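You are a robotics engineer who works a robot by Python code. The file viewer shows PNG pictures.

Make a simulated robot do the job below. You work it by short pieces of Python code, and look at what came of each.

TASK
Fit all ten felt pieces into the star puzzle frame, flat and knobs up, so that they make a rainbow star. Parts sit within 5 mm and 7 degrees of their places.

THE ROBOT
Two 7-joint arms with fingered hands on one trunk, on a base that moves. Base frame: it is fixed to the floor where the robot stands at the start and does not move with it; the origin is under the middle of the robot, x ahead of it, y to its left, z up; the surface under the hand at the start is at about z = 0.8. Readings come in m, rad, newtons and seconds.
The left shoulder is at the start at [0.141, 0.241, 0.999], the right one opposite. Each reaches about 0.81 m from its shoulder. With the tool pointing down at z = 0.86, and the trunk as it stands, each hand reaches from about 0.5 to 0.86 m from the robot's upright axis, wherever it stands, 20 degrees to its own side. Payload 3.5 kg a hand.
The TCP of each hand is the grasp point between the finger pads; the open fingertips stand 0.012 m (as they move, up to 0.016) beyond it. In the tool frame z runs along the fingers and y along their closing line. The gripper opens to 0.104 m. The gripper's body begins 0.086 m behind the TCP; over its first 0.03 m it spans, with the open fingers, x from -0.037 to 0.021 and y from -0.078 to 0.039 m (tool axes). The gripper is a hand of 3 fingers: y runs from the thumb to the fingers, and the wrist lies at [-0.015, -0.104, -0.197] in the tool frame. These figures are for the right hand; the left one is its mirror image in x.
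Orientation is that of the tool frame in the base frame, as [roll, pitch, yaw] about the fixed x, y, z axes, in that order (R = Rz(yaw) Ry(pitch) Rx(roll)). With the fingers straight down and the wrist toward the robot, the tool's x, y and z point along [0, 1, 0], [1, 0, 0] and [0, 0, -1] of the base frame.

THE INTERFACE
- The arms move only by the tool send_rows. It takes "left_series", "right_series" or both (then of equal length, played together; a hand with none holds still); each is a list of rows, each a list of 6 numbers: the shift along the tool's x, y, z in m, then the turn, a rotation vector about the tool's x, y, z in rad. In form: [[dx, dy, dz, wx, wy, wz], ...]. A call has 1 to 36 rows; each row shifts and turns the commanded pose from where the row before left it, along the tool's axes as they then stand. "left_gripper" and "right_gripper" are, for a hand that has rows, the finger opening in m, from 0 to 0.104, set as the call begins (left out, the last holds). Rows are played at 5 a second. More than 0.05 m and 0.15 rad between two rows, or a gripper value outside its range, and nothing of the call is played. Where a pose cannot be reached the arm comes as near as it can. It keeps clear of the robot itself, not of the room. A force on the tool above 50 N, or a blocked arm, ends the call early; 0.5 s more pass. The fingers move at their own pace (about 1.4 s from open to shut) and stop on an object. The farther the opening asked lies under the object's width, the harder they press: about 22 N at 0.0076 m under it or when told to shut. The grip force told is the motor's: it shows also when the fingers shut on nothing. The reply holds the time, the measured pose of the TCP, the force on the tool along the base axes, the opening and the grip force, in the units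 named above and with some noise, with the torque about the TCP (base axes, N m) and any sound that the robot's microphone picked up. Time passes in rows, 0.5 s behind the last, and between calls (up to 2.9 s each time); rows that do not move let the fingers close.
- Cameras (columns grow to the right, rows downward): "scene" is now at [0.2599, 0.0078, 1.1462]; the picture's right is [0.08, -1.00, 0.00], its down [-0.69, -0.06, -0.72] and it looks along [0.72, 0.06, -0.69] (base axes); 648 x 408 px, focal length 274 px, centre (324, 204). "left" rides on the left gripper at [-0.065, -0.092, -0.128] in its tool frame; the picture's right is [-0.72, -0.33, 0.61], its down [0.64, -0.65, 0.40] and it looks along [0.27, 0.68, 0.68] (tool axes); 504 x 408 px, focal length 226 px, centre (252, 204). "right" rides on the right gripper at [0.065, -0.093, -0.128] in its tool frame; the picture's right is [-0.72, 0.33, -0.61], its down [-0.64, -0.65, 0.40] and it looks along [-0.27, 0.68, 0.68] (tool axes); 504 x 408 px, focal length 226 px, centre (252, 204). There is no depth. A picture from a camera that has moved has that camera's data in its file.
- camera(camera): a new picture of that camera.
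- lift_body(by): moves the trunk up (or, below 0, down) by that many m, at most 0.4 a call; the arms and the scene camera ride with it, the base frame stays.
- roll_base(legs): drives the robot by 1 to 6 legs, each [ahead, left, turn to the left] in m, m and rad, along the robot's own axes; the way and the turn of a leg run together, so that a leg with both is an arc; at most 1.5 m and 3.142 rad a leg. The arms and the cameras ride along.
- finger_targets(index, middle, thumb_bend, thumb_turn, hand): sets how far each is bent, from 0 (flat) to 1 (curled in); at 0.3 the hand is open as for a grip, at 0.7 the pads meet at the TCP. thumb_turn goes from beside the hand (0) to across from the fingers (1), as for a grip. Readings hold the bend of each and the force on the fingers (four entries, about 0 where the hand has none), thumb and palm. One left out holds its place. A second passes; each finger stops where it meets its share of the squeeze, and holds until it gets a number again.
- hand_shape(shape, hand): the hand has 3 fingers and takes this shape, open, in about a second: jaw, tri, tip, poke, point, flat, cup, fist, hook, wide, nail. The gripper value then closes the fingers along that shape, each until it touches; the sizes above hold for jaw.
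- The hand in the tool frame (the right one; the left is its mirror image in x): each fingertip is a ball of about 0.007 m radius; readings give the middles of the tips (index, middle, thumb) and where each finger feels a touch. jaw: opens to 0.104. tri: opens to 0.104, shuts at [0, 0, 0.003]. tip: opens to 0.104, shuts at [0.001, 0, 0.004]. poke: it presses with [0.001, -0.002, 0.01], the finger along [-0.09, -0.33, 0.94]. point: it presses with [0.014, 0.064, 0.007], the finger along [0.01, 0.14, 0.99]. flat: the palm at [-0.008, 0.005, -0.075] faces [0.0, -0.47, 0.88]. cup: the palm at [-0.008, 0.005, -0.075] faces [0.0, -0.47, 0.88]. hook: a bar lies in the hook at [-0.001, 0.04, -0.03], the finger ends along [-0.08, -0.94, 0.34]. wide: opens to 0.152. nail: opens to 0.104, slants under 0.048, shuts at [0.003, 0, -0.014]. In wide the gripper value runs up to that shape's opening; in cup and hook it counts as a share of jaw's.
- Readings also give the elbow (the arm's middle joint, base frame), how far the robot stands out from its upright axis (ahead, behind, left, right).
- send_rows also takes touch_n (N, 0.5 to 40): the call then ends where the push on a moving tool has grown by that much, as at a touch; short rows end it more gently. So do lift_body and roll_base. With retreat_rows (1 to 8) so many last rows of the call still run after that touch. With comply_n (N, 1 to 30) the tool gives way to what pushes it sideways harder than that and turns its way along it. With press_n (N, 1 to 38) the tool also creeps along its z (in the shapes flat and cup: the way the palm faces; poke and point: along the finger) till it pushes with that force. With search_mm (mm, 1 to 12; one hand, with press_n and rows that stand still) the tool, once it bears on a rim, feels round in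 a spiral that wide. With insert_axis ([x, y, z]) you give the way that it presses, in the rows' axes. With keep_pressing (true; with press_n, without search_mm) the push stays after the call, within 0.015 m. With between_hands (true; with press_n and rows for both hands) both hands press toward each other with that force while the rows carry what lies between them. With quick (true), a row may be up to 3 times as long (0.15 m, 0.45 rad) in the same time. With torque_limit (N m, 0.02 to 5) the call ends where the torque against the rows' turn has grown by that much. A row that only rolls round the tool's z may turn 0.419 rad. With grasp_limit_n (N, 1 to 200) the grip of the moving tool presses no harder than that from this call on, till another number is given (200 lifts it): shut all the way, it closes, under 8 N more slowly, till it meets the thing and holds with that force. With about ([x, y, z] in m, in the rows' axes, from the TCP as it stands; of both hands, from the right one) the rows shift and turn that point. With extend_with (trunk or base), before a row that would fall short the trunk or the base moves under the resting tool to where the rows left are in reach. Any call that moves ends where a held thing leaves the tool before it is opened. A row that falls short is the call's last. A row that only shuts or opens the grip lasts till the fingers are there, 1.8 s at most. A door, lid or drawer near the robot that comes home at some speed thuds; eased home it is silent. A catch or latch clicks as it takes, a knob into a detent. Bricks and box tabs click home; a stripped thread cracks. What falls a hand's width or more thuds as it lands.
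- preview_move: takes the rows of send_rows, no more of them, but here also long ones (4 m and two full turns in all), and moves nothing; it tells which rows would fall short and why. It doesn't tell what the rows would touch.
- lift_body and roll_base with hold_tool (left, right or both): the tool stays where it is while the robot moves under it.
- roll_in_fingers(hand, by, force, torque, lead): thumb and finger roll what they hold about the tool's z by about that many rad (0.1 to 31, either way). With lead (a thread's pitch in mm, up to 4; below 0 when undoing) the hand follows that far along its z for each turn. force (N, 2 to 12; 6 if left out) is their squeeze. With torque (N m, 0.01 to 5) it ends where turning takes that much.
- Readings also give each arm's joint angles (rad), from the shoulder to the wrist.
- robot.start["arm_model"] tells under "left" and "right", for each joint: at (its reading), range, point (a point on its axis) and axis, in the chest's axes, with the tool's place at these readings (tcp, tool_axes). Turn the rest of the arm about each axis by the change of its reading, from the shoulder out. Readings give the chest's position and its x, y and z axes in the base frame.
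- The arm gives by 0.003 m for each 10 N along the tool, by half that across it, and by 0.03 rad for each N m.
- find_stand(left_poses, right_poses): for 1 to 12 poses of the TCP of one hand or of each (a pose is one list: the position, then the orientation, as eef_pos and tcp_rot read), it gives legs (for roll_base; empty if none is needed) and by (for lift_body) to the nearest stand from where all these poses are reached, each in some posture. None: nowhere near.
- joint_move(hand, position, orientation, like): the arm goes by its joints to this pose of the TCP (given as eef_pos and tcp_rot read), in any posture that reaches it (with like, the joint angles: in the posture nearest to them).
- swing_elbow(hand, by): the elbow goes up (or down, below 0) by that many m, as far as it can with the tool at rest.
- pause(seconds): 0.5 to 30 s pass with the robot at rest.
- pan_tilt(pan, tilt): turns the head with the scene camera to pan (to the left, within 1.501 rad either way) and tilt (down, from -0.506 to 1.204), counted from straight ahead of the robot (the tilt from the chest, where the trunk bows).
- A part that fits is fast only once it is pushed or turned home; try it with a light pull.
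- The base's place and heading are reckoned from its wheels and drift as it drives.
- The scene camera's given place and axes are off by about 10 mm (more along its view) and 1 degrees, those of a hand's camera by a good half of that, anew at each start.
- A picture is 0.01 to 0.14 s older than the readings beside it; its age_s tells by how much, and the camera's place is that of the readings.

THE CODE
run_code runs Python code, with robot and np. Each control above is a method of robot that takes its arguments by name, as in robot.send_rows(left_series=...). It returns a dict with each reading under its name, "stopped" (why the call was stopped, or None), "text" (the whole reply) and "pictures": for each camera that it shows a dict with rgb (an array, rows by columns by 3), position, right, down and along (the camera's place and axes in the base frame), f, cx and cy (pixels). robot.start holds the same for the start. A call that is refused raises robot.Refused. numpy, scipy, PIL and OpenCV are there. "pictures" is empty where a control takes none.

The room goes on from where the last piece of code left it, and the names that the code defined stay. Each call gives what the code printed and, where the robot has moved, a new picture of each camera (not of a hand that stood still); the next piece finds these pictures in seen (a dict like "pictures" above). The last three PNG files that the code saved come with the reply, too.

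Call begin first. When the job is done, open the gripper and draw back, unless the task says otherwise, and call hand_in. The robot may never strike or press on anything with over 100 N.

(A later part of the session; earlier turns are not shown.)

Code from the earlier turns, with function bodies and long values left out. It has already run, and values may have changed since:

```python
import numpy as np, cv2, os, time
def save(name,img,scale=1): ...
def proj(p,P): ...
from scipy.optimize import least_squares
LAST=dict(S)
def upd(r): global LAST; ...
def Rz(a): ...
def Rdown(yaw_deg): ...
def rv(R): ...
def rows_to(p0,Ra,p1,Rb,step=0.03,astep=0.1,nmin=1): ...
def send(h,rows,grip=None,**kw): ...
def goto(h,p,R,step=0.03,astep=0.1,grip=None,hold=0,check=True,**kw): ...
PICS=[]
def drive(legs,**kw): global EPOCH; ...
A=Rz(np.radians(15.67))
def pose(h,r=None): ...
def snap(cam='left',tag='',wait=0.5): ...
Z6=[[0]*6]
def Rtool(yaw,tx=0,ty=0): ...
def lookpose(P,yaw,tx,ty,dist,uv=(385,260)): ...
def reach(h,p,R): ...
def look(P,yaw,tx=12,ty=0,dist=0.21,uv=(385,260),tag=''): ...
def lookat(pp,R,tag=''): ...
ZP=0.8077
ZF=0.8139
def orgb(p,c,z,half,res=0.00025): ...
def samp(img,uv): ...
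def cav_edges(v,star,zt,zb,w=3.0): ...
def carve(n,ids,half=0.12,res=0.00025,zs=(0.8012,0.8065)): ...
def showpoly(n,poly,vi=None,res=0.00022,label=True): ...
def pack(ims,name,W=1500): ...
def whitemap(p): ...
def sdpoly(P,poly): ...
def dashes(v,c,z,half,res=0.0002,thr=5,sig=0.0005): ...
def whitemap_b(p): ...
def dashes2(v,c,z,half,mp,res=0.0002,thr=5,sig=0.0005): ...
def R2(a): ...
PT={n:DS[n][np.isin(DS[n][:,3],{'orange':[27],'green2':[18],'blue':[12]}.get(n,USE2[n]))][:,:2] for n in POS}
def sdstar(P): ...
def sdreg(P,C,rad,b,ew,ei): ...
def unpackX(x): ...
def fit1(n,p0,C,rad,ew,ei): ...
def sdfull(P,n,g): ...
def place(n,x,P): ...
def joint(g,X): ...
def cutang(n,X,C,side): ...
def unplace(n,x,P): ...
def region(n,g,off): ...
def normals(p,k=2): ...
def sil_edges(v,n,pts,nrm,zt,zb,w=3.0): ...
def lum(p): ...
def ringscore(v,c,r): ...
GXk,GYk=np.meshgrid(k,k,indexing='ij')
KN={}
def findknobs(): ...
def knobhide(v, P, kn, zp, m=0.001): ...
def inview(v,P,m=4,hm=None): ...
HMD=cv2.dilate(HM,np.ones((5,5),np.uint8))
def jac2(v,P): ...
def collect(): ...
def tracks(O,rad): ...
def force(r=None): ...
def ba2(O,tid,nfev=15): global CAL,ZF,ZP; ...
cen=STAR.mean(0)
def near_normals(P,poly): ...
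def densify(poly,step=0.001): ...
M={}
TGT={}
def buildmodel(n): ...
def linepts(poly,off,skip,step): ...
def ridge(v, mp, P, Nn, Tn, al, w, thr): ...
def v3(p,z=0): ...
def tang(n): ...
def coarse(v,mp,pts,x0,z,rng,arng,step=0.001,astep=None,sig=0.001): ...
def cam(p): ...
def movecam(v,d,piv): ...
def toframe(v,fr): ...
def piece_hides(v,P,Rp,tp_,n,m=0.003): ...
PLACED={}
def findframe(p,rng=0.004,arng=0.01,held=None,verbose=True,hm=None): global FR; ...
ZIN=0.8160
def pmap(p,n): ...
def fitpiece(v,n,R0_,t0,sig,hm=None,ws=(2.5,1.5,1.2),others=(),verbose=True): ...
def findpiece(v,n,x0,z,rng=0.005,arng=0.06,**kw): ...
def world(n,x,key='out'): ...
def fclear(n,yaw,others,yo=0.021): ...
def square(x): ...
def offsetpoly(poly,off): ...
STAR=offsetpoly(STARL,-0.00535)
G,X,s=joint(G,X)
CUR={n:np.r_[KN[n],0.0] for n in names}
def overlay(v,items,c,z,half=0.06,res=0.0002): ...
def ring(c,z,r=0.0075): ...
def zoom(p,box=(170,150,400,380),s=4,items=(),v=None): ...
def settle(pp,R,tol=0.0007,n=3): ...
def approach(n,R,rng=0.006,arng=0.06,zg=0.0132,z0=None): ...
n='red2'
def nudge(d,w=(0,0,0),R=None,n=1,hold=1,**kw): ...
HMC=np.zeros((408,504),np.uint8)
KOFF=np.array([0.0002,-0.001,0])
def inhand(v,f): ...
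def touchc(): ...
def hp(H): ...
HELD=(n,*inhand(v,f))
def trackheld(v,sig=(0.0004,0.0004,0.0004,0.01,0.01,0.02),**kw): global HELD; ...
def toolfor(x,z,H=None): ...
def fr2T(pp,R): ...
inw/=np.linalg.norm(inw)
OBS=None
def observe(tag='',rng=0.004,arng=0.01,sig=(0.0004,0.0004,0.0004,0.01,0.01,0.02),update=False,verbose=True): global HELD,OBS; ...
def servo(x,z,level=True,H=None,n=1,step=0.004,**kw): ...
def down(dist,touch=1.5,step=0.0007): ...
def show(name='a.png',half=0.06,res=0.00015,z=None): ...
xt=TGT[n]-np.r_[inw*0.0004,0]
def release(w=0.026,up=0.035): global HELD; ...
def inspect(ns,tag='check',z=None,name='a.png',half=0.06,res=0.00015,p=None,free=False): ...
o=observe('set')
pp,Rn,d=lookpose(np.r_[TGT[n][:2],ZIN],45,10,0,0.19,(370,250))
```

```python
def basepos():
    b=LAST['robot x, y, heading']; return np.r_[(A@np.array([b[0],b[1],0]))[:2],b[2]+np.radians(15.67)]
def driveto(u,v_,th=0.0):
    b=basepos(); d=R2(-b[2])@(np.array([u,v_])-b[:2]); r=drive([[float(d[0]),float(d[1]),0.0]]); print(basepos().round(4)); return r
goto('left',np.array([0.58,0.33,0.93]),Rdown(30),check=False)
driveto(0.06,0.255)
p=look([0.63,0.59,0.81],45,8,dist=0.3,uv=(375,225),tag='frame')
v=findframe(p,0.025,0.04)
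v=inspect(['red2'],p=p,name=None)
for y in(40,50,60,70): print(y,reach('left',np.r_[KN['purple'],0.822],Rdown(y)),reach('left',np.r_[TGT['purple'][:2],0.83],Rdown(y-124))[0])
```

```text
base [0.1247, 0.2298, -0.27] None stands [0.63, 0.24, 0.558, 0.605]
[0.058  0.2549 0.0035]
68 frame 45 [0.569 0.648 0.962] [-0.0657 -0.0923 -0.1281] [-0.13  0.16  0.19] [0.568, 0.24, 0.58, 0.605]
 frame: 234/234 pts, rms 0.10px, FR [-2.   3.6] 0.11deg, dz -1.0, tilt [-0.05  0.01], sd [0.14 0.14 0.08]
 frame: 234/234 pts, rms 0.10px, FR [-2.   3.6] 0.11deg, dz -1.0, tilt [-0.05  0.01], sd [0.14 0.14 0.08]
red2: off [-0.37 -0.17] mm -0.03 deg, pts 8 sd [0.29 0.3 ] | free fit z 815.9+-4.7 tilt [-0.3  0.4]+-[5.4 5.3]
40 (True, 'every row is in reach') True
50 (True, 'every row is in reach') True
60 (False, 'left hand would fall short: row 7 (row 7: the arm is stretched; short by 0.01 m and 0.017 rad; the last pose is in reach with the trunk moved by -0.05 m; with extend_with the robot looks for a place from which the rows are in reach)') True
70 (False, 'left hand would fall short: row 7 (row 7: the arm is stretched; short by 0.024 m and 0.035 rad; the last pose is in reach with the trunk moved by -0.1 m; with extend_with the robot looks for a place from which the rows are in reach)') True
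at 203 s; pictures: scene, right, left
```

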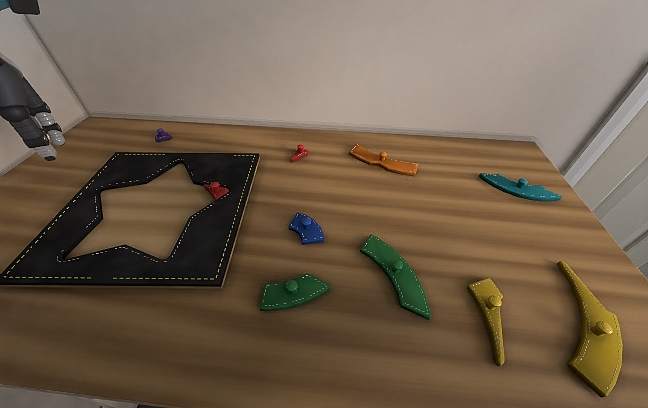

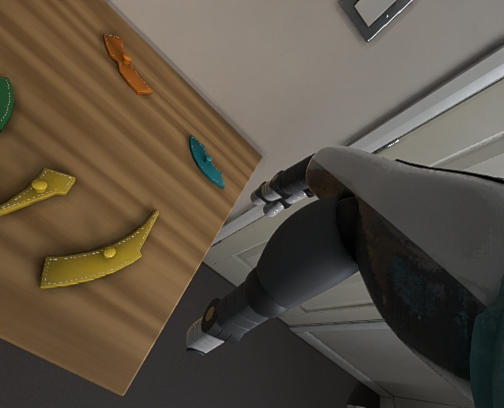

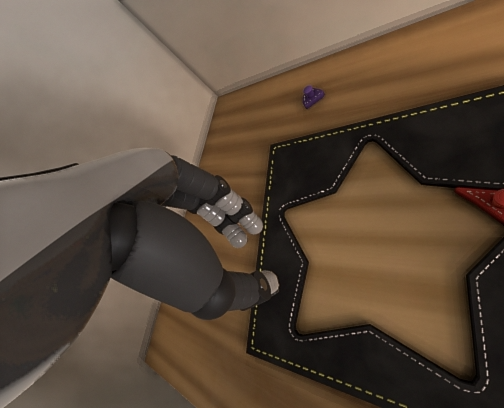

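```python
PV=[]
for pp,R in[([0.80,0.74,0.862],Rtool(45,3)),([0.82,0.73,0.855],Rtool(35,3)),([0.825,0.71,0.86],Rtool(25,0))]:
    p=lookat(pp,R,'purple')
    if p is not None: PV.append(findframe(p,0.005,0.01))
pack([orgb(v,KN['purple'],ZP,0.035,0.00014) for v in PV],'a.png',1510)
```

```text
goto residual [-0.0002 -0.0026 -0.0026] 0.007 ['time_s: 205.7', "left joints allow a turn about the tool's z of: [0.698, -0.349]"]
69 purple [0.8   0.737 0.859] [0.797, 0.24, 0.532, 0.605] elbow [0.44 0.66 1.04]
 frame: 27/27 pts, rms 0.08px, FR [-0.7  4.1] 0.03deg, dz -0.0, tilt [0. 0.], sd [0.21 0.53 0.7 ]
70 purple [0.82  0.729 0.855] [0.819, 0.24, 0.519, 0.605] elbow [0.46 0.64 1.03]
 frame: 23/23 pts, rms 0.05px, FR [-1.1  2.5] 0.04deg, dz 0.0, tilt [ 0. -0.], sd [0.22 0.58 0.7 ]
71 purple [0.824 0.71  0.861] [0.827, 0.24, 0.491, 0.605] elbow [0.45 0.66 1.04]
 frame: 21/24 pts, rms 0.05px, FR [-2.5  8.5] 0.05deg, dz 0.0, tilt [0. 0.], sd [1.05 9.95 0.7 ]
at 209 s; pictures: scene, left, a.png
```

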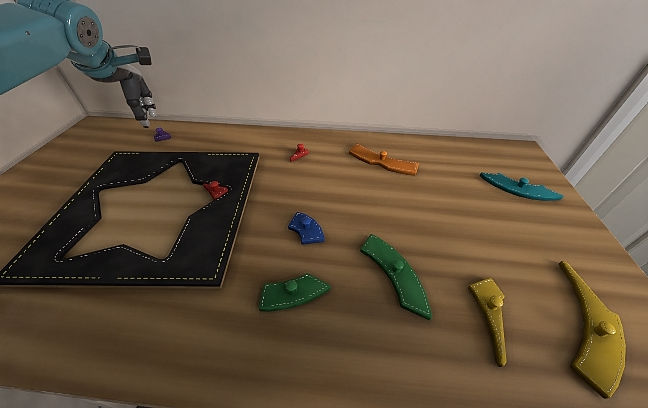

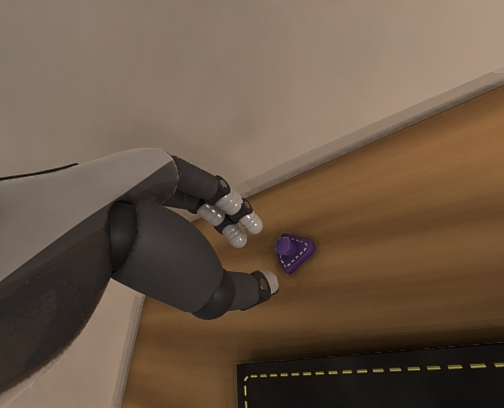

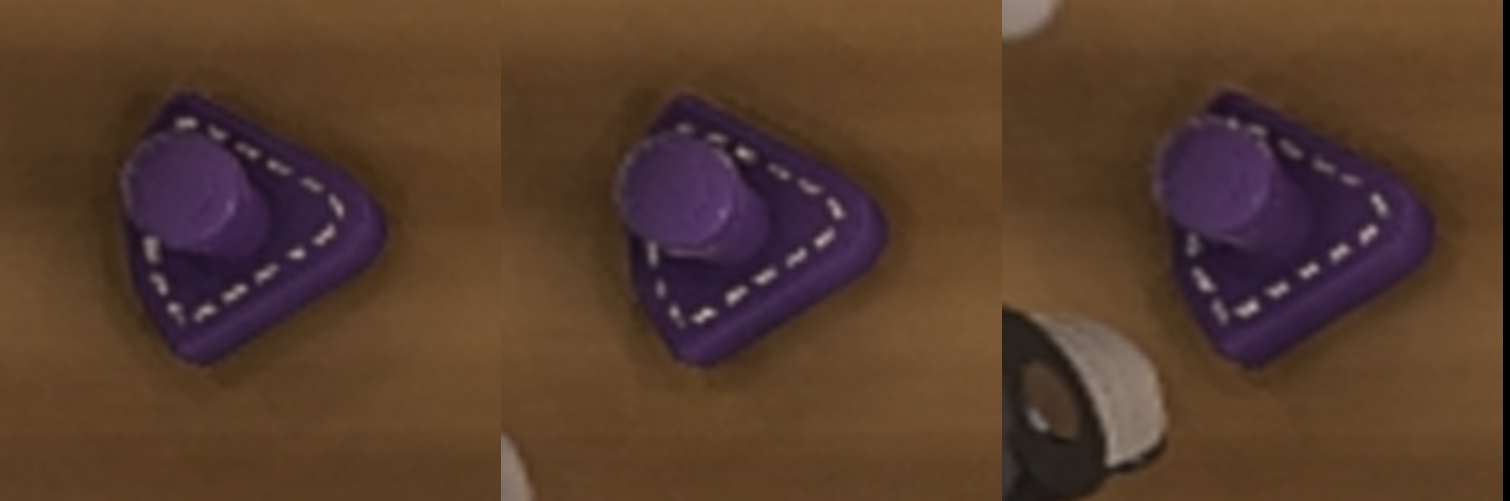

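```python
FR=np.r_[cen+[-0.0012,0.0035],np.radians(0.06)]
n='purple'; v=PV[0]
c_=np.c_[KN[n][0]+0.003+GXk.ravel(),KN[n][1]+0.003+GYk.ravel(),np.full(GXk.size,ZP+0.0142)]
for vv in PV[:2]:
    sc=ringscore(vv,c_,0.0075); print(c_[sc.argmax()],sc.max())
sc=ringscore(PV[0],c_,0.0075)+ringscore(PV[1],c_,0.0075); kn=c_[sc.argmax(),:2]
L=[]
for vv in PV[:2]:
    d=dashes(vv,kn,ZP,0.024,thr=8,sig=0.0006); P=v3(d[:,:2],ZP); d=d[~knobhide(vv,P,kn,ZP,0.0005)]; L.append(d)
pts=list(L[0][:,:2])
for q in L[1][:,:2]:
    if min(np.linalg.norm(q-a) for a in pts)>0.003: pts.append(q)
PT[n]=np.array(pts); KN[n]=kn
s=least_squares(lambda x:sdfull(place(n,x,PT[n]),n,G)*1000,X[n],loss='soft_l1',f_scale=0.3,x_scale=[1e-3,1e-3,.02]); X[n]=s.x; print(s.fun.round(2))
PT[n]=PT[n][np.abs(s.fun)<1]; buildmodel(n); print(TGT[n],np.degrees(TGT[n][2]))
def loose(n):  # a loose piece's place in the present table axes, by way of the frame's drift
    return np.r_[FR[:2]+R2(FR[2])@(KN[n]-cen),FR[2]]
CUR[n]=loose(n)
a=overlay(v,[(v3(world(n,np.r_[kn,0],'st'),ZP),(0,255,0)),(ring(kn,ZP+0.0142),(0,255,255)),(ring(kn,ZP,0.006),(0,255,255))],kn,ZP,0.03,0.0001)
R=Rdown(42); print(reach('left',np.r_[CUR[n][:2],0.85],R))
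def approach(n,R,rng=0.006,arng=0.06,z0=None):
    z0=z0 or ZP; c=np.r_[CUR[n][:2],z0+0.0135]-R@KOFF
    p0,_=pose('left')
    if p0[2]<0.858 and np.linalg.norm(p0[:2]-c[:2])>0.03: nudge([0,0,0.865-p0[2]],hold=0)
    goto('left',np.r_[c[:2],max(0.862,c[2]+0.04)],R,grip=0.03,hold=1,check=False)
    goto('left',c+[0,0,0.024],R,step=0.012,hold=2,check=False)
    p=snap(tag=n+' over'); v=cam(p); f=findpiece(v,n,CUR[n],z0,rng,arng); CUR[n]=f['x']
    return p,v,f
def around(n,v,R,z0=None):
    # relative move from the pictured pose: first sideways, then down
    z0=z0 or ZP; c=np.r_[CUR[n][:2],z0+0.0135]-R@KOFF
    mid=np.r_[c[:2],v['tp'][2]-0.004]
    rows=rows_to(v['tp'],v['tR'],mid,R,0.003,0.05)+rows_to(mid,R,c,R,0.004)+Z6
    send('left',rows,touch_n=4)
    p=snap(tag=n+' around'); v=cam(p); f=findpiece(v,n,CUR[n],z0,0.003,0.02)
    e=v['tR'].T@(np.r_[f['x'][:2],z0]-v['tp'])-KOFF; print(' knob off centre (tool axes, mm)',(e*1000).round(1),'F',force().round(1),LAST['left_finger forces'])
    return p,v,f
p,v,f=approach(n,R)
p,v,f=around(n,v,R); print(LAST['stands out'])
save('a.png',np.hstack([a[:600,:600],zoom(p,box=(190,180,340,330),items=[(v3(world(n,f['x'],'st'),ZP),(0,255,0)),(ring(f['x'],ZP+0.0142),(0,255,255))],v=v,s=4)]))
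```

```text
[0.8424 0.703  0.8224] 0.18014246
[0.842  0.703  0.8224] 0.16241315
[-0.4   0.21  0.11  0.    0.09 -0.98 -0.13  0.07 -0.01  0.    0.14  0.02
 -0.04 -0.02 -3.64]
[ 0.51250342  0.65244456 -2.18659094] -125.2824321846807
(True, 'every row is in reach')
 purple: 9/9 pts, rms 0.08px, at [841.7 706.6 808.2] yaw 0.3 tilt [0. 0.] sd [0.11 0.18 0.01] [0.01 0.01 0.76]
 purple: 4/4 pts, rms 0.04px, at [841.2 707.2 808.2] yaw 0.0 tilt [-0.  0.] sd [2.22 4.22 0.01] [0.01 0.01 1.14]
 knob off centre (tool axes, mm) [ 0.6 -0.1 12.9] F [-0.6 -0.3 -0.3] [0.0, 0.1, 0.0, 0.1, 0.0, 0.0]
[0.839, 0.24, 0.5, 0.605]
at 215 s; pictures: scene, left, a.png
```

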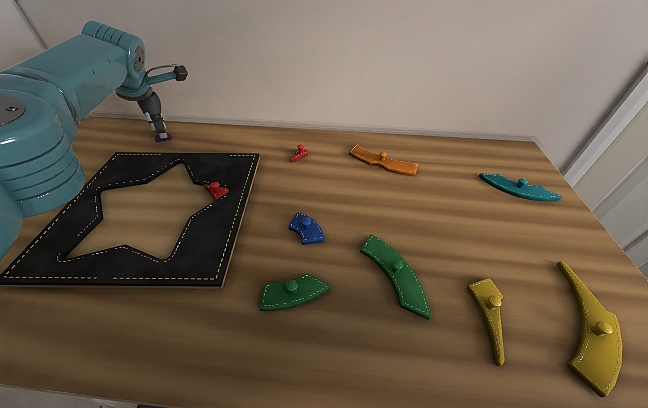

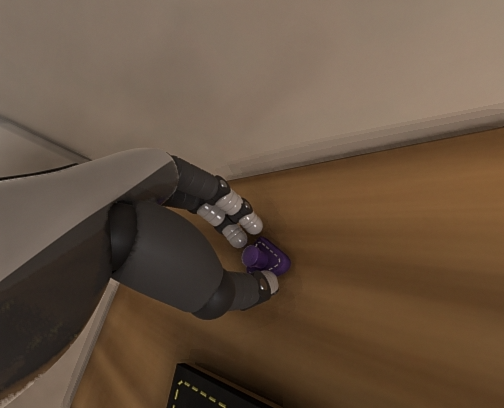

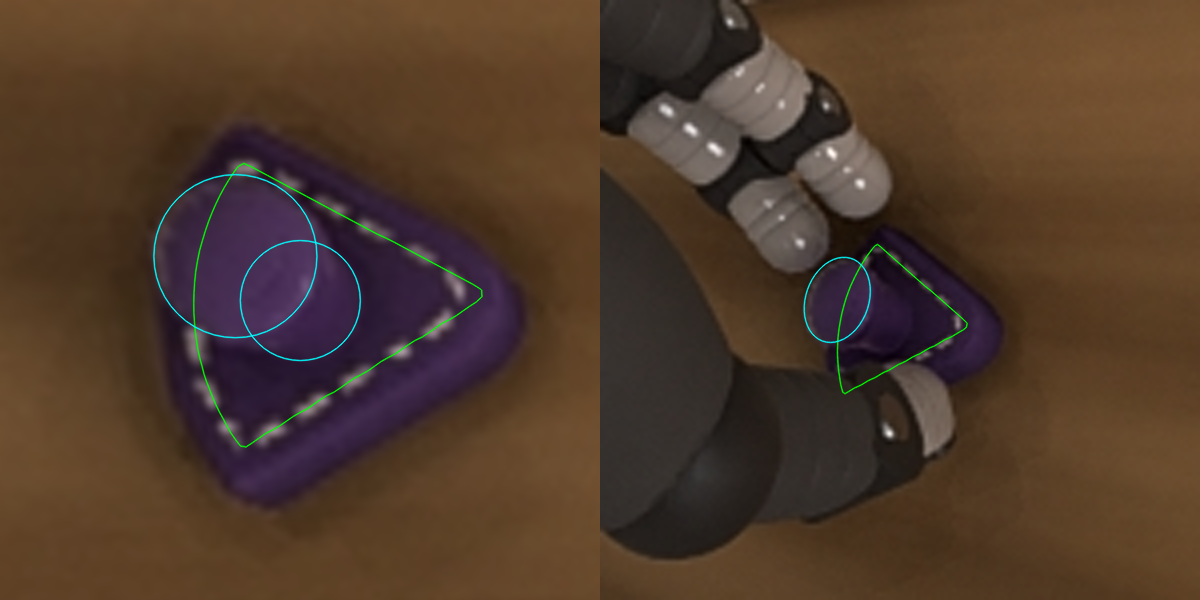

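```python
def grab(n,z0=None,lim=10,up=0.045):
    global HELD
    z0=z0 or ZP
    r=send('left',Z6*6,grip=0.0,grasp_limit_n=lim)
    p=snap(tag=n+' grip'); v=cam(p); tc=touchc(); print(' width',LAST['left_width'],'force',LAST['left_grasp_force'],'touch',tc,LAST['left_finger forces'])
    f=fitpiece(v,n,Rz(CUR[n][2]),np.r_[(v['tp']+v['tR']@KOFF)[:2],z0],[0.0008,0.0008,0.0007,0.004,0.004,0.04],hm=HMC,ws=(3,2,1.5,1.2))
    if f is None: f=dict(R=Rz(CUR[n][2]),t=np.r_[(v['tp']+v['tR']@KOFF)[:2],z0])
    HELD=(n,*inhand(v,f)); print(' ',hp(HELD)); PLACED.pop(n,None)
    a=zoom(p,box=(170,150,420,400),items=[(v3(M[n]['st'])@f['R'].T+f['t'],(0,255,0))],v=v,s=3)
    if up:
        nudge([0,0,up],n=int(up/0.006))
        p=snap(tag=n+' up'); v=cam(p); f,H=trackheld(v,(0.0005,0.0005,0.0005,0.02,0.02,0.02)); print(' ',hp(H),touchc())
        a=np.hstack([a,zoom(p,box=(170,150,420,400),items=[(v3(M[n]['st'])@f['R'].T+f['t'],(0,255,0))],v=v,s=3)])
    save('a.png',a)
def carry(x,z=0.865,parts=2):
    pp,R=fr2T(*toolfor(x,z)); p0,Ra=pose('left')
    y0=np.arctan2(Ra[1,1],Ra[0,1]); y1=np.arctan2(R[1,1],R[0,1]); print(' yaw',np.degrees([y0,y1]).round())
    for k in range(1,parts+1):
        s=k/parts; pk=p0+(pp-p0)*s; Rk=Rz((y1-y0)*(s-1))@R
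        ok,t=reach('left',pk,Rk)
        if not ok: print('NOT REACHED',t); return False
        r=goto('left',pk,Rk,check=False); print(' stands',LAST['stands out'],'elbow',(A@np.array(LAST['left_elbow'])).round(2))
        if r['stopped']: return False
    return True
grab('purple')
inw=(cen-TGT[n][:2]); inw/=np.linalg.norm(inw)
if carry(TGT[n]+np.r_[inw*0.006,0],0.85,3): o=observe('hover',0.006)
```

```text
width 0.011 force 8.9 touch [0.0015 0.0021 0.0067 0.0031 0.0029 0.0017] [2.7, 3.2, 0.1, 0.0, 5.3, 0.0]
 purple: 3/3 pts, rms 0.31px, at [841.9 708.8 809.2] yaw -0.1 tilt [0. 0.] sd [0.41 0.48 0.61] [0.23 0.23 1.92]
  in hand [ 1.4  0.3 12. ] yaw 132.0 tilt [0.  0.2]
 too few points purple
Traceback (most recent call last):
  File "code44", line 26, in <module>
    grab('purple')
    ~~~~^^^^^^^^^^
  File "code44", line 13, in grab
    p=snap(tag=n+' up'); v=cam(p); f,H=trackheld(v,(0.0005,0.0005,0.0005,0.02,0.02,0.02)); print(' ',hp(H),touchc())
                                       ~~~~~~~~~^^^^^^^^^^^^^^^^^^^^^^^^^^^^^^^^^^^^^^^^^
  File "code37", line 20, in trackheld
    return f,(HELD[0],*inhand(v,f))
                       ~~~~~~^^^^^
  File "code37", line 5, in inhand
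    def inhand(v,f): return v['tR'].T@f['R'],v['tR'].T@(f['t']-v['tp'])
                                      ~^^^^^
TypeError: 'NoneType' object is not subscriptable
at 220 s; pictures: scene, left
```

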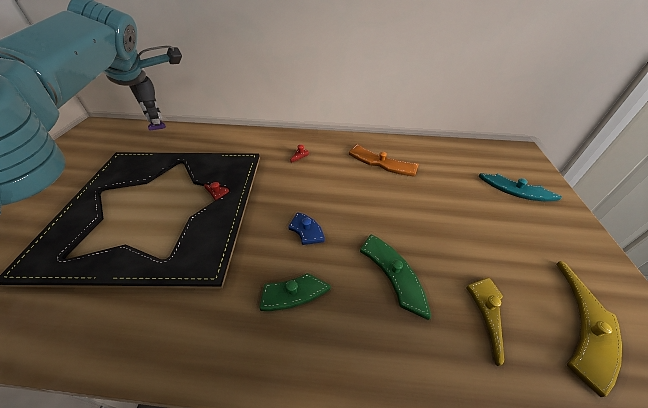

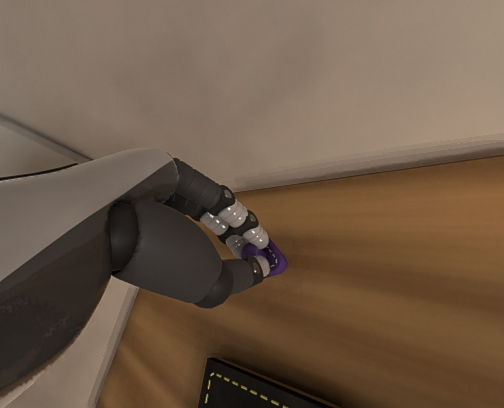

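```python
print(LAST['left_width'],LAST['left_grasp_force'],LAST['left_fingertips'],touchc(),LAST['left_finger forces'])
ims=[]
for p in PICS[-2:]:
    v=cam(p); ims.append(zoom(p,box=(215,215,305,305),s=8,v=v,items=[(v3(M[n]['st'])@(v['tR']@HELD[1]).T+v['tp']+v['tR']@HELD[2],(0,255,0))]))
save('a.png',np.hstack(ims))
```

```text
0.0089 10.0 [[-0.0088, 0.008, 0.0023], [0.0089, 0.0111, 0.003], [-0.0011, -0.0105, 0.0021]] [0.0016 0.0013 0.0067 0.0027 0.0033 0.0016] [2.8, 5.2, 0.0, 0.0, 7.1, 0.0]
at 220 s; pictures: a.png
```

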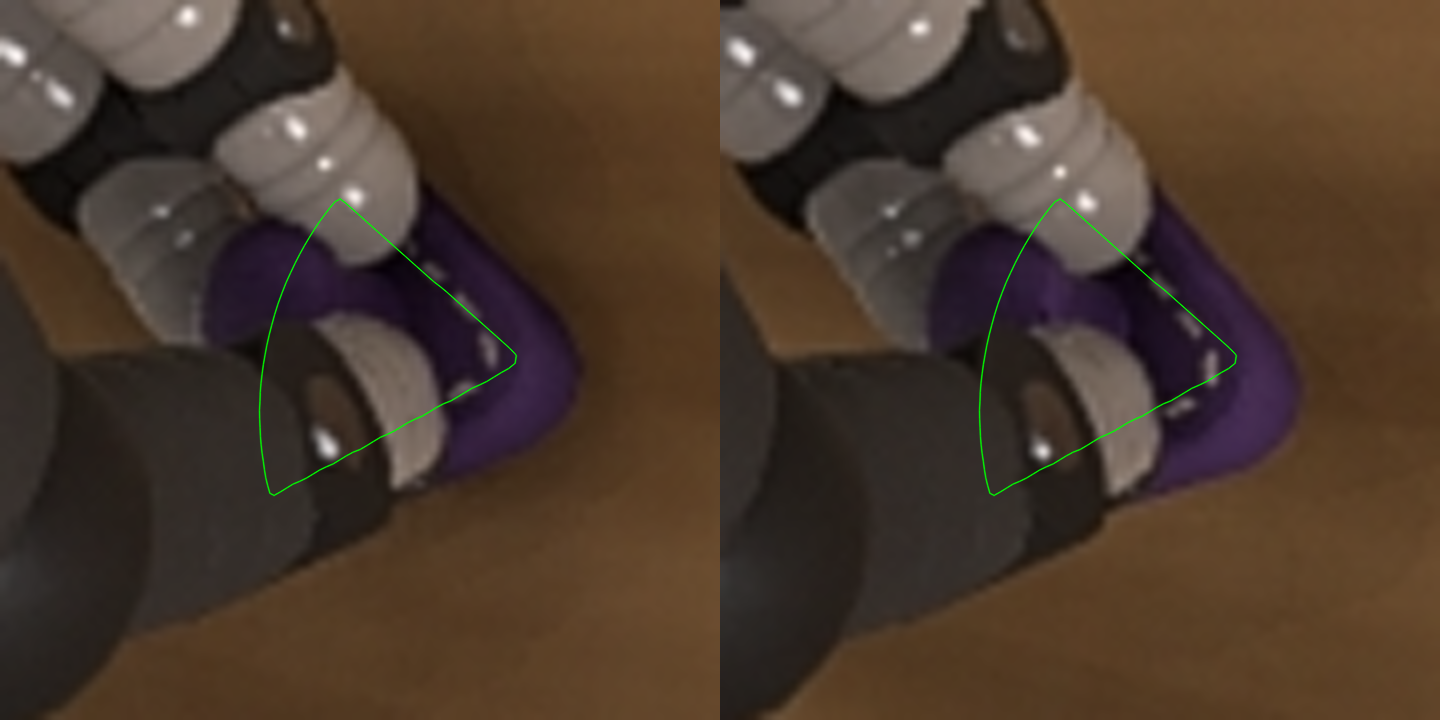

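```python
HB=np.zeros((408,504),np.uint8)
cv2.fillPoly(HB,[np.array([(0,172),(140,143),(175,145),(225,175),(248,201),(259,220),(250,238),(243,255),(256,258),(262,270),(265,281),(258,290),(234,298),(224,309),(205,312),(112,287),(62,368),(0,402)])],1)
def handmask(v):
    m=HB.copy()
    for tp,off,r in zip(v['tips'],[(-0.0006,0.0006,0)]*2+[(-0.0005,0,0.0005)],(0.0078,0.0078,0.0095)):
        for dz in(0,-0.005,-0.01):
            P=v['tp']+v['tR']@(tp+np.array(off)+[0,0,dz]); uv=proj(v,P); rr=r*v['f']/((P-v['position'])@v['along'])
            cv2.circle(m,(int(uv[0]*16),int(uv[1]*16)),int(rr*16),1,-1,8,4)
    return m
def meanshift(v,mp,P,Nn,Tn,wa,wn,hm):
    a=np.arange(-3,3.01,0.3); b=np.arange(-3.6,3.61,0.3); AA,BB=np.meshgrid(a,b,indexing='ij'); AA=AA.ravel(); BB=BB.ravel()
    off=np.zeros((len(P),2))
    for it in range(5):
        Q=P[:,None]+((off[:,0:1]+AA)[...,None]*Tn[:,None]+(off[:,1:2]+BB)[...,None]*Nn[:,None])*1e-3
        I=samp(mp,proj(v,Q)); g=np.exp(-0.5*((AA/wa)**2+(BB/wn)**2)); w=I*I*g; sw=w.sum(1)+1e-6
        off+=np.c_[w@AA/sw,w@BB/sw]*1.2
    Q=P+(off[:,0:1]*Tn+off[:,1:2]*Nn)*1e-3
    st=np.sqrt((w.sum(1))/g.sum())
    return proj(v,Q),off,st
def fitpiece(v,n,R0_,t0,sig,hm=None,ws=(2.5,1.5,1.2),others=(),verbose=True,extra=None):
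    hm=HMD if hm is None else hm
    mp=pmap(v,n)*(1-hm); m=M[n]; d=np.zeros(6); sig=np.array(sig)
    def T(d): return cv2.Rodrigues(np.array(d[3:6],float))[0]@R0_,t0+d[:3]
    for w in ws:
        R,t=T(d); P=v3(m['p'])@R.T+t; vis=inview(v,P,hm=hm)&~knobhide(v,P,t[:2],t[2],0.0003)
        for k in others: vis&=~knobhide(v,P,k[:2],ZIN)
        if vis.sum()<2: print(' too few points',n); return None
        Nn=v3(m['n'][vis])@R.T; Tn=v3(tang(m['n'][vis]))@R.T; P=P[vis]
        ok,uv,un,st=ridge(v,mp,P,Nn,Tn,np.full(vis.sum(),0.0012),w,4)
        uv2,off,st2=meanshift(v,mp,P,Nn,Tn,1.6,max(1.0,w*0.5),hm)
        ut=np.c_[-un[:,1],un[:,0]]
        ok2=ok&(np.abs(off[:,0])<2.0)&(st2>3)&inview(v,P+Tn*0.0017,hm=hm)&inview(v,P-Tn*0.0017,hm=hm)
        L=v3(m['p'])[vis]
        def res(d):
            R,t=T(d); u=proj(v,L@R.T+t); r=np.r_[((u-uv)*un).sum(1)[ok]/0.25,((u-uv2)*ut).sum(1)[ok2]/0.55]
            return np.r_[np.sign(r)*np.sqrt(2*np.log1p(r*r/2)) if w<2 else r/2,extra(R,t) if extra else [],d/sig]
        s=least_squares(res,d,x_scale=np.minimum(sig,[1e-3]*3+[0.02]*3)); d=s.x
    R,t=T(d); sd=np.sqrt(np.diag(np.linalg.inv(s.jac.T@s.jac))); yaw=np.arctan2(R[1,0],R[0,0]); k=ok.sum()
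    rms=np.sqrt(np.mean(s.fun[:k]**2))*0.25 if k else 9
    if verbose: print(f" {n}: {k}+{ok2.sum()}/{vis.sum()} pts, rms {rms:.2f}/{np.sqrt(np.mean(s.fun[k:k+ok2.sum()]**2))*0.55 if ok2.any() else 0:.2f}px, at {(t*1000).round(1)} yaw {np.degrees(yaw):.1f} tilt {np.degrees(R[:2,2]).round(1)} sd {(sd[:3]*1000).round(2)} {np.degrees(sd[3:]).round(2)}")
    return dict(R=R,t=t,x=np.r_[t[:2],yaw],sd=sd,n=int(k),rms=rms)
def trackheld(v,sig=(0.0004,0.0004,0.0004,0.01,0.01,0.02),ws=(3,2,1.5,1.2),**kw):
    R=v['tR']@HELD[1]; t=v['tp']+v['tR']@HELD[2]
    f=fitpiece(v,HELD[0],R,t,sig,hm=handmask(v),ws=ws,**kw) or dict(R=R,t=t,n=0,sd=np.array(sig),rms=9)
    return f,(HELD[0],*inhand(v,f))
def heldpic(p,v,H,box=(215,215,305,305),s=8):
    Rp=v['tR']@H[1]; t=v['tp']+v['tR']@H[2]
    im=zoom(p,box=box,s=s,v=v,items=[(v3(M[H[0]]['st'])@Rp.T+t,(0,255,0)),(ring((0,0),0.0142)@Rp.T+t,(0,255,255)),(v3(M[H[0]]['out'],-0.008)@Rp.T+t,(255,255,0))])
    for u in proj(v,v3(M[H[0]]['p'])@Rp.T+t): cv2.circle(im,tuple((((u-box[:2])+0.5)*s).astype(int)),3,(255,0,0),-1)
    return im
for i,nn in[(12,'blue'),(24,'red2'),(20,'yellow2'),(23,'yellow1'),(42,'orange')]: findpiece(cam(PICS[i]),nn,np.r_[KN[nn],0],ZP)
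ims=[]
p=snap(tag='purple up')
for p in (PICS[-3],p):
    v=cam(p); f,H=trackheld(v,(0.001,0.001,0.0008,0.04,0.04,0.1)); print(hp(H)); ims.append(heldpic(p,v,H))
save('a.png',np.hstack(ims)); print(touchc())
```

```text
blue: 34+33/34 pts, rms 0.12/0.41px, at [600.1 317.2 808.2] yaw -0.2 tilt [0. 0.] sd [0.04 0.04 0.01] [0.01 0.01 0.12]
 red2: 16+16/16 pts, rms 0.06/0.37px, at [703.6  42.  808.2] yaw -0.0 tilt [ 0. -0.] sd [0.06 0.06 0.01] [0.01 0.01 0.25]
 yellow2: 70+64/74 pts, rms 0.15/0.44px, at [473.9 -65.1 808.2] yaw -0.1 tilt [-0.  0.] sd [0.04 0.03 0.01] [0.01 0.01 0.03]
 yellow1: 40+37/41 pts, rms 0.10/0.45px, at [493.3  55.2 808.2] yaw 0.0 tilt [-0. -0.] sd [0.06 0.04 0.01] [0.01 0.01 0.07]
 orange: 50+45/61 pts, rms 0.18/0.45px, at [807.  184.5 808.2] yaw -0.1 tilt [-0.  0.] sd [0.09 0.07 0.01] [0.01 0.01 0.11]
 purple: 4+3/4 pts, rms 0.07/0.30px, at [842.8 708.9 809.3] yaw -4.1 tilt [0.3 0.8] sd [0.29 0.59 0.7 ] [2.07 2.21 1.07]
in hand [ 1.   1.  11.9] yaw 136.1 tilt [0.4 0.9]
 purple: 4+3/4 pts, rms 0.05/0.26px, at [840.6 705.5 839.5] yaw -8.9 tilt [0.8 0.7] sd [0.31 0.59 0.7 ] [2.08 2.21 1.13]
in hand [ 1.   0.4 12.1] yaw 140.8 tilt [-0.   1.2]
[0.002  0.0011 0.0067 0.0028 0.0033 0.0019]
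at 220 s; pictures: scene, a.png
```

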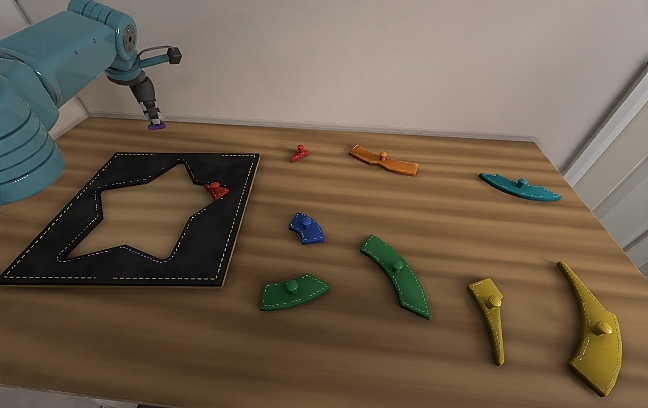

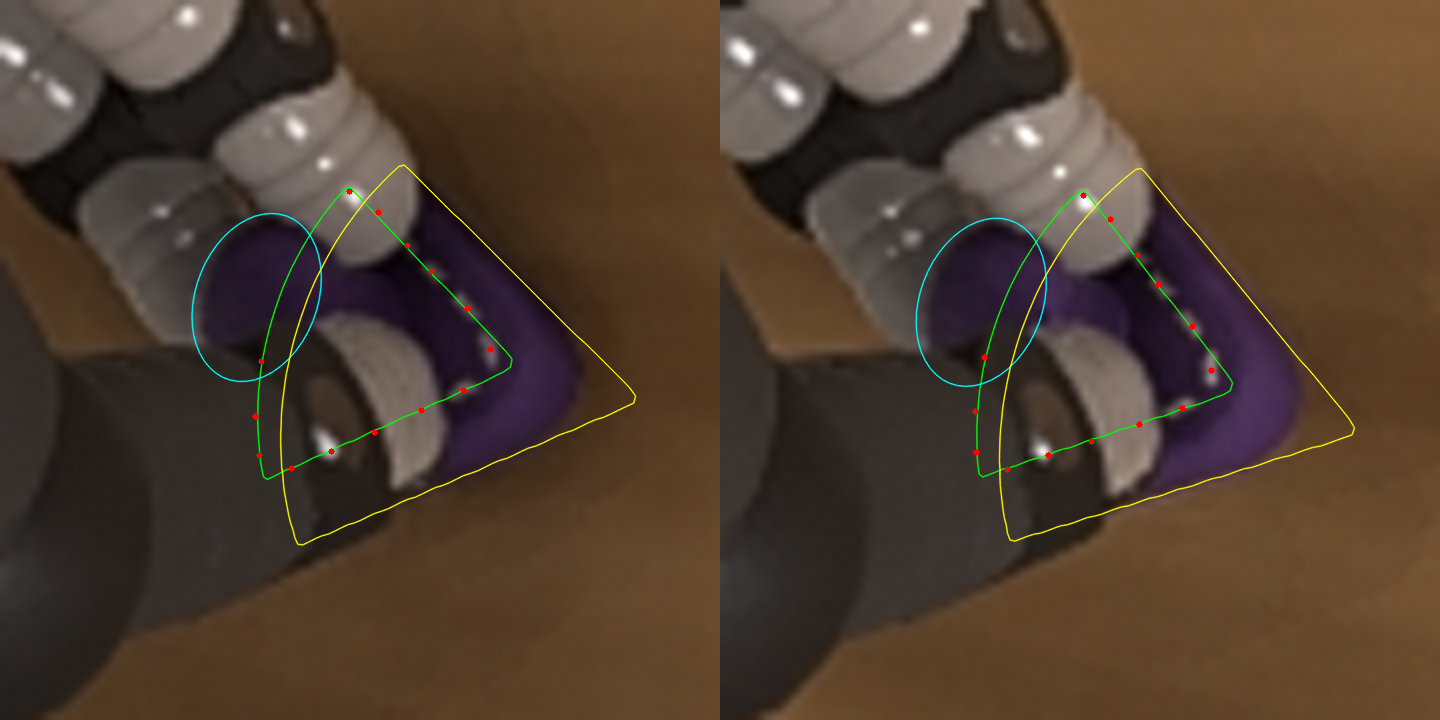

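```python
HELD=H
print(pose('left')[0],PICS[-3]['tp'])
r=nudge([-0.03,-0.01,0.015]); print(pose('left')[0],[l for l in r['text'].split('\n') if not l.startswith(('left_','right_','chest','head','stands','robot x','trunk'))])
inw=(cen-TGT[n][:2]); inw/=np.linalg.norm(inw)
if carry(TGT[n]+np.r_[inw*0.006,0],0.852,3):
    o=observe('hover',0.006,sig=(0.0005,0.0005,0.0004,0.02,0.02,0.05),update=True); save('a.png',heldpic(o['p'],o['v'],o['H'])); print(touchc())
```

```text
[0.84086955 0.70449972 0.8516    ] [0.8426284  0.70748576 0.8212    ]
[0.81123779 0.69535647 0.8661    ] ['time_s: 221.4', "left joints allow a turn about the tool's z of: [1.047, -0.349]"]
 yaw [ 42. -74.]
 stands [0.711, 0.24, 0.568, 0.605] elbow [0.33 0.76 1.04]
 stands [0.612, 0.24, 0.593, 0.605] elbow [0.26 0.79 1.02]
 stands [0.503, 0.24, 0.604, 0.605] elbow [0.23 0.8  1.01]
 frame: 177/211 pts, rms 0.11px, FR [-1.8  3.2] 0.07deg, dz -0.3, tilt [-0.1   0.03], sd [0.05 0.05 0.13]
hover: off [ 5.28 -1.8 ] mm 1.50 deg, z 852.8, tilt [0.7 0.1], pts 3, in hand [ 1.   0.7 12. ] yaw 139.3 tilt [0.2 1.5], F [ 0.6  0.3 -0.1]
[0.0015 0.0013 0.0068 0.0025 0.0036 0.0017]
at 228 s; pictures: scene, left, a.png
```

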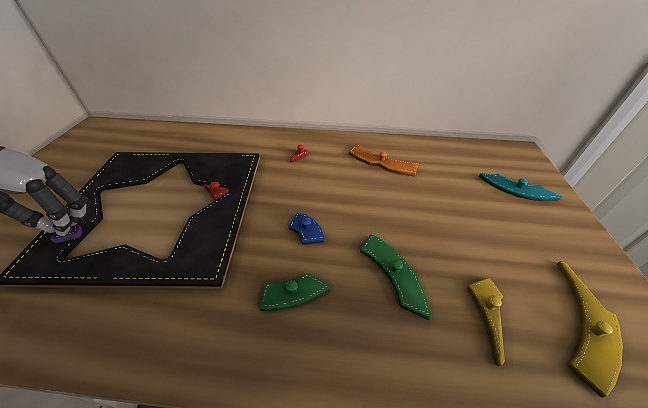

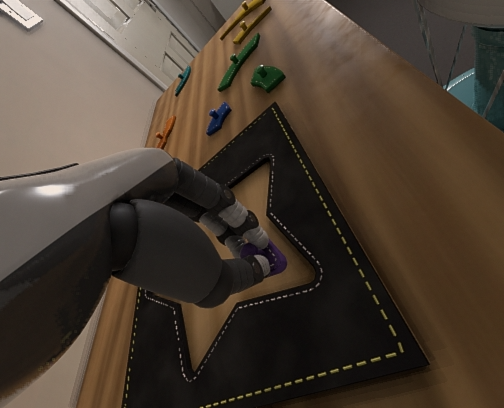

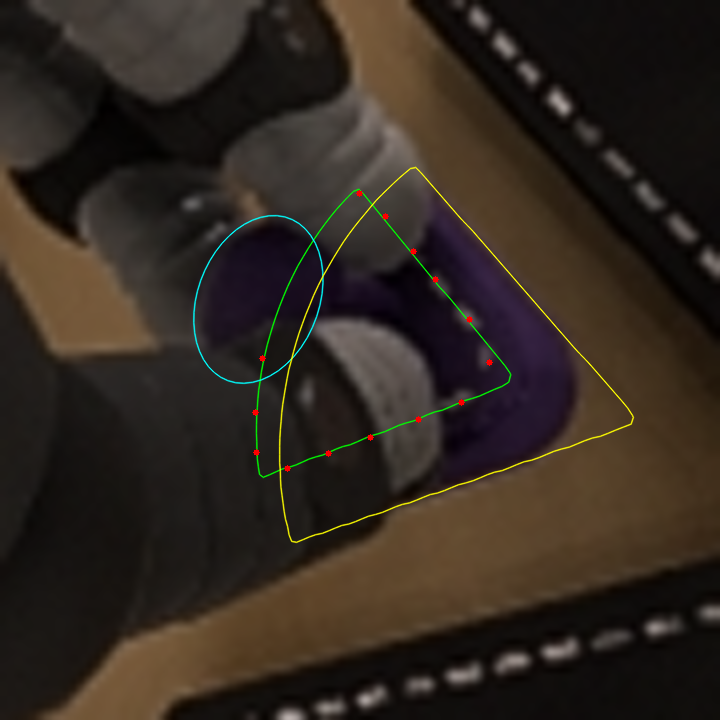

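```python
SS=(0.0004,0.0004,0.0003,0.005,0.005,0.03)
xt=TGT[n]+np.r_[inw*0.006,0]
servo(xt,0.826,level=False); o=observe('low',sig=SS,update=True)
if np.linalg.norm(o['x'][:2]-xt[:2])>0.0012: servo(xt,0.825,level=False); o=observe('low',sig=SS,update=True)
down(0.013); o=observe('touch',sig=SS,update=True); print(touchc())
if o['t'][2]<0.8175:
    xt=TGT[n]-np.r_[inw*0.0004,0]
    servo(xt,o['t'][2]+0.0007,level=False,step=0.001,touch_n=2); o=observe('slid',sig=SS,update=True)
show(half=0.05); save('b.png',heldpic(o['p'],o['v'],o['H']))
```

```text
frame: 166/199 pts, rms 0.12px, FR [-1.9  3.8] 0.14deg, dz -0.4, tilt [-0.08  0.1 ], sd [0.04 0.04 0.12]
low: off [ 6.01 -3.16] mm -0.66 deg, z 826.2, tilt [0.7 0. ], pts 3, in hand [ 0.9  0.6 12.1] yaw 139.9 tilt [0.2 1.5], F [-0.9 -0.7 -1. ]
 down: stopped in row 15 (left hand): the force
 frame: 157/191 pts, rms 0.12px, FR [-1.2  2.5] 0.16deg, dz 1.4, tilt [-0.12  0.09], sd [0.04 0.03 0.11]
touch: off [ 6.28 -4.79] mm -0.79 deg, z 817.2, tilt [0.7 0. ], pts 3, in hand [ 0.9  0.6 12.1] yaw 140.0 tilt [0.2 1.5], F [ 0.1 -0.4 -0.4]
[0.0017 0.0007 0.007  0.0025 0.0028 0.0028]
 frame: 141/177 pts, rms 0.12px, FR [-2.2  1.4] 0.11deg, dz 0.2, tilt [-0.08  0.09], sd [0.05 0.04 0.14]
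slid: off [-0.72  1.1 ] mm -0.45 deg, z 818.0, tilt [0.6 0.1], pts 3, in hand [ 0.9  0.6 12.1] yaw 140.2 tilt [0.2 1.5], F [1.1 0.  0. ]
at 238 s; pictures: scene, left, a.png, b.png
```

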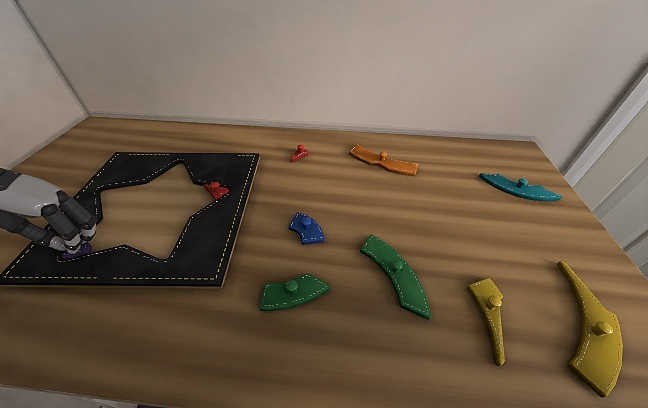

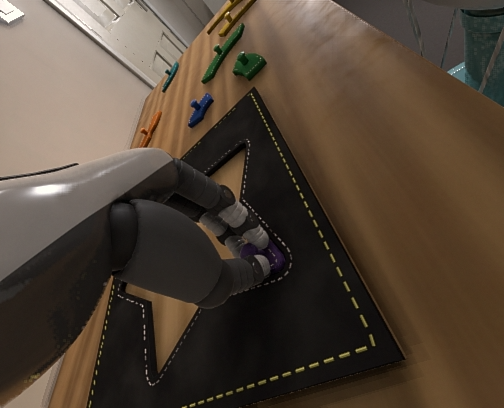

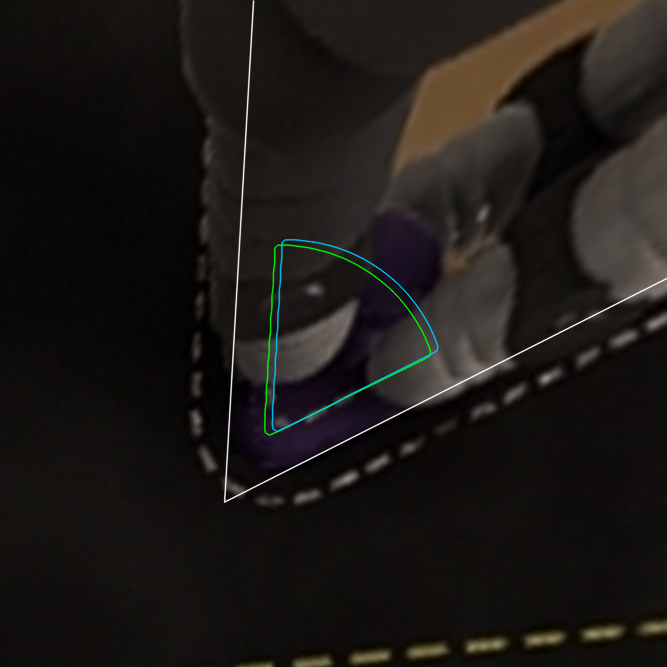

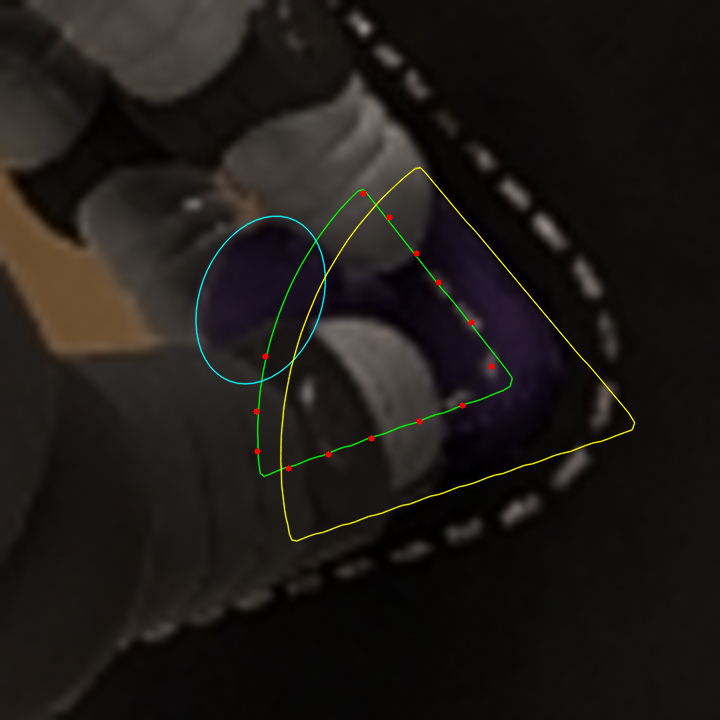

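```python
down(0.003,touch=2,step=0.0005); o=observe('set',sig=SS,update=True)
release()
pp,Rn,d=lookpose(np.r_[TGT[n][:2],ZIN],-30,10,0,0.2,(370,250)); print(pp)
goto('left',pp,Rn,grip=0.03,hold=1); print(LAST['stands out'])
v=inspect(['purple'],half=0.04)
```

```text
down: stopped in row 4 (left hand): the force 
 frame: 139/175 pts, rms 0.11px, FR [-2.3  1.4] 0.10deg, dz 0.1, tilt [-0.08  0.09], sd [0.05 0.04 0.14]
set: off [-0.47  1.59] mm -1.08 deg, z 817.7, tilt [0.6 0.1], pts 4, in hand [ 1.1  0.4 12.1] yaw 140.9 tilt [0.2 1.5], F [-0.1 -0.3  0.7]
 opened 0.0269 [-0.1 -0.5  0. ] [0.0, 0.0, 0.1, 0.0, 0.0, 0.0]
[0.57454643 0.68742723 0.87196156]
[0.587, 0.24, 0.594, 0.605]
 frame: 221/224 pts, rms 0.10px, FR [-1.6  2.5] 0.10deg, dz 0.1, tilt [-0.07 -0.01], sd [0.04 0.06 0.1 ]
purple: off [0.92 0.57] mm 1.17 deg, pts 14 sd [0.07 0.07] | free fit z 814.7+-1.2 tilt [-0.9  0.2]+-[4.3 3.5]
at 246 s; pictures: scene, left, a.png
```

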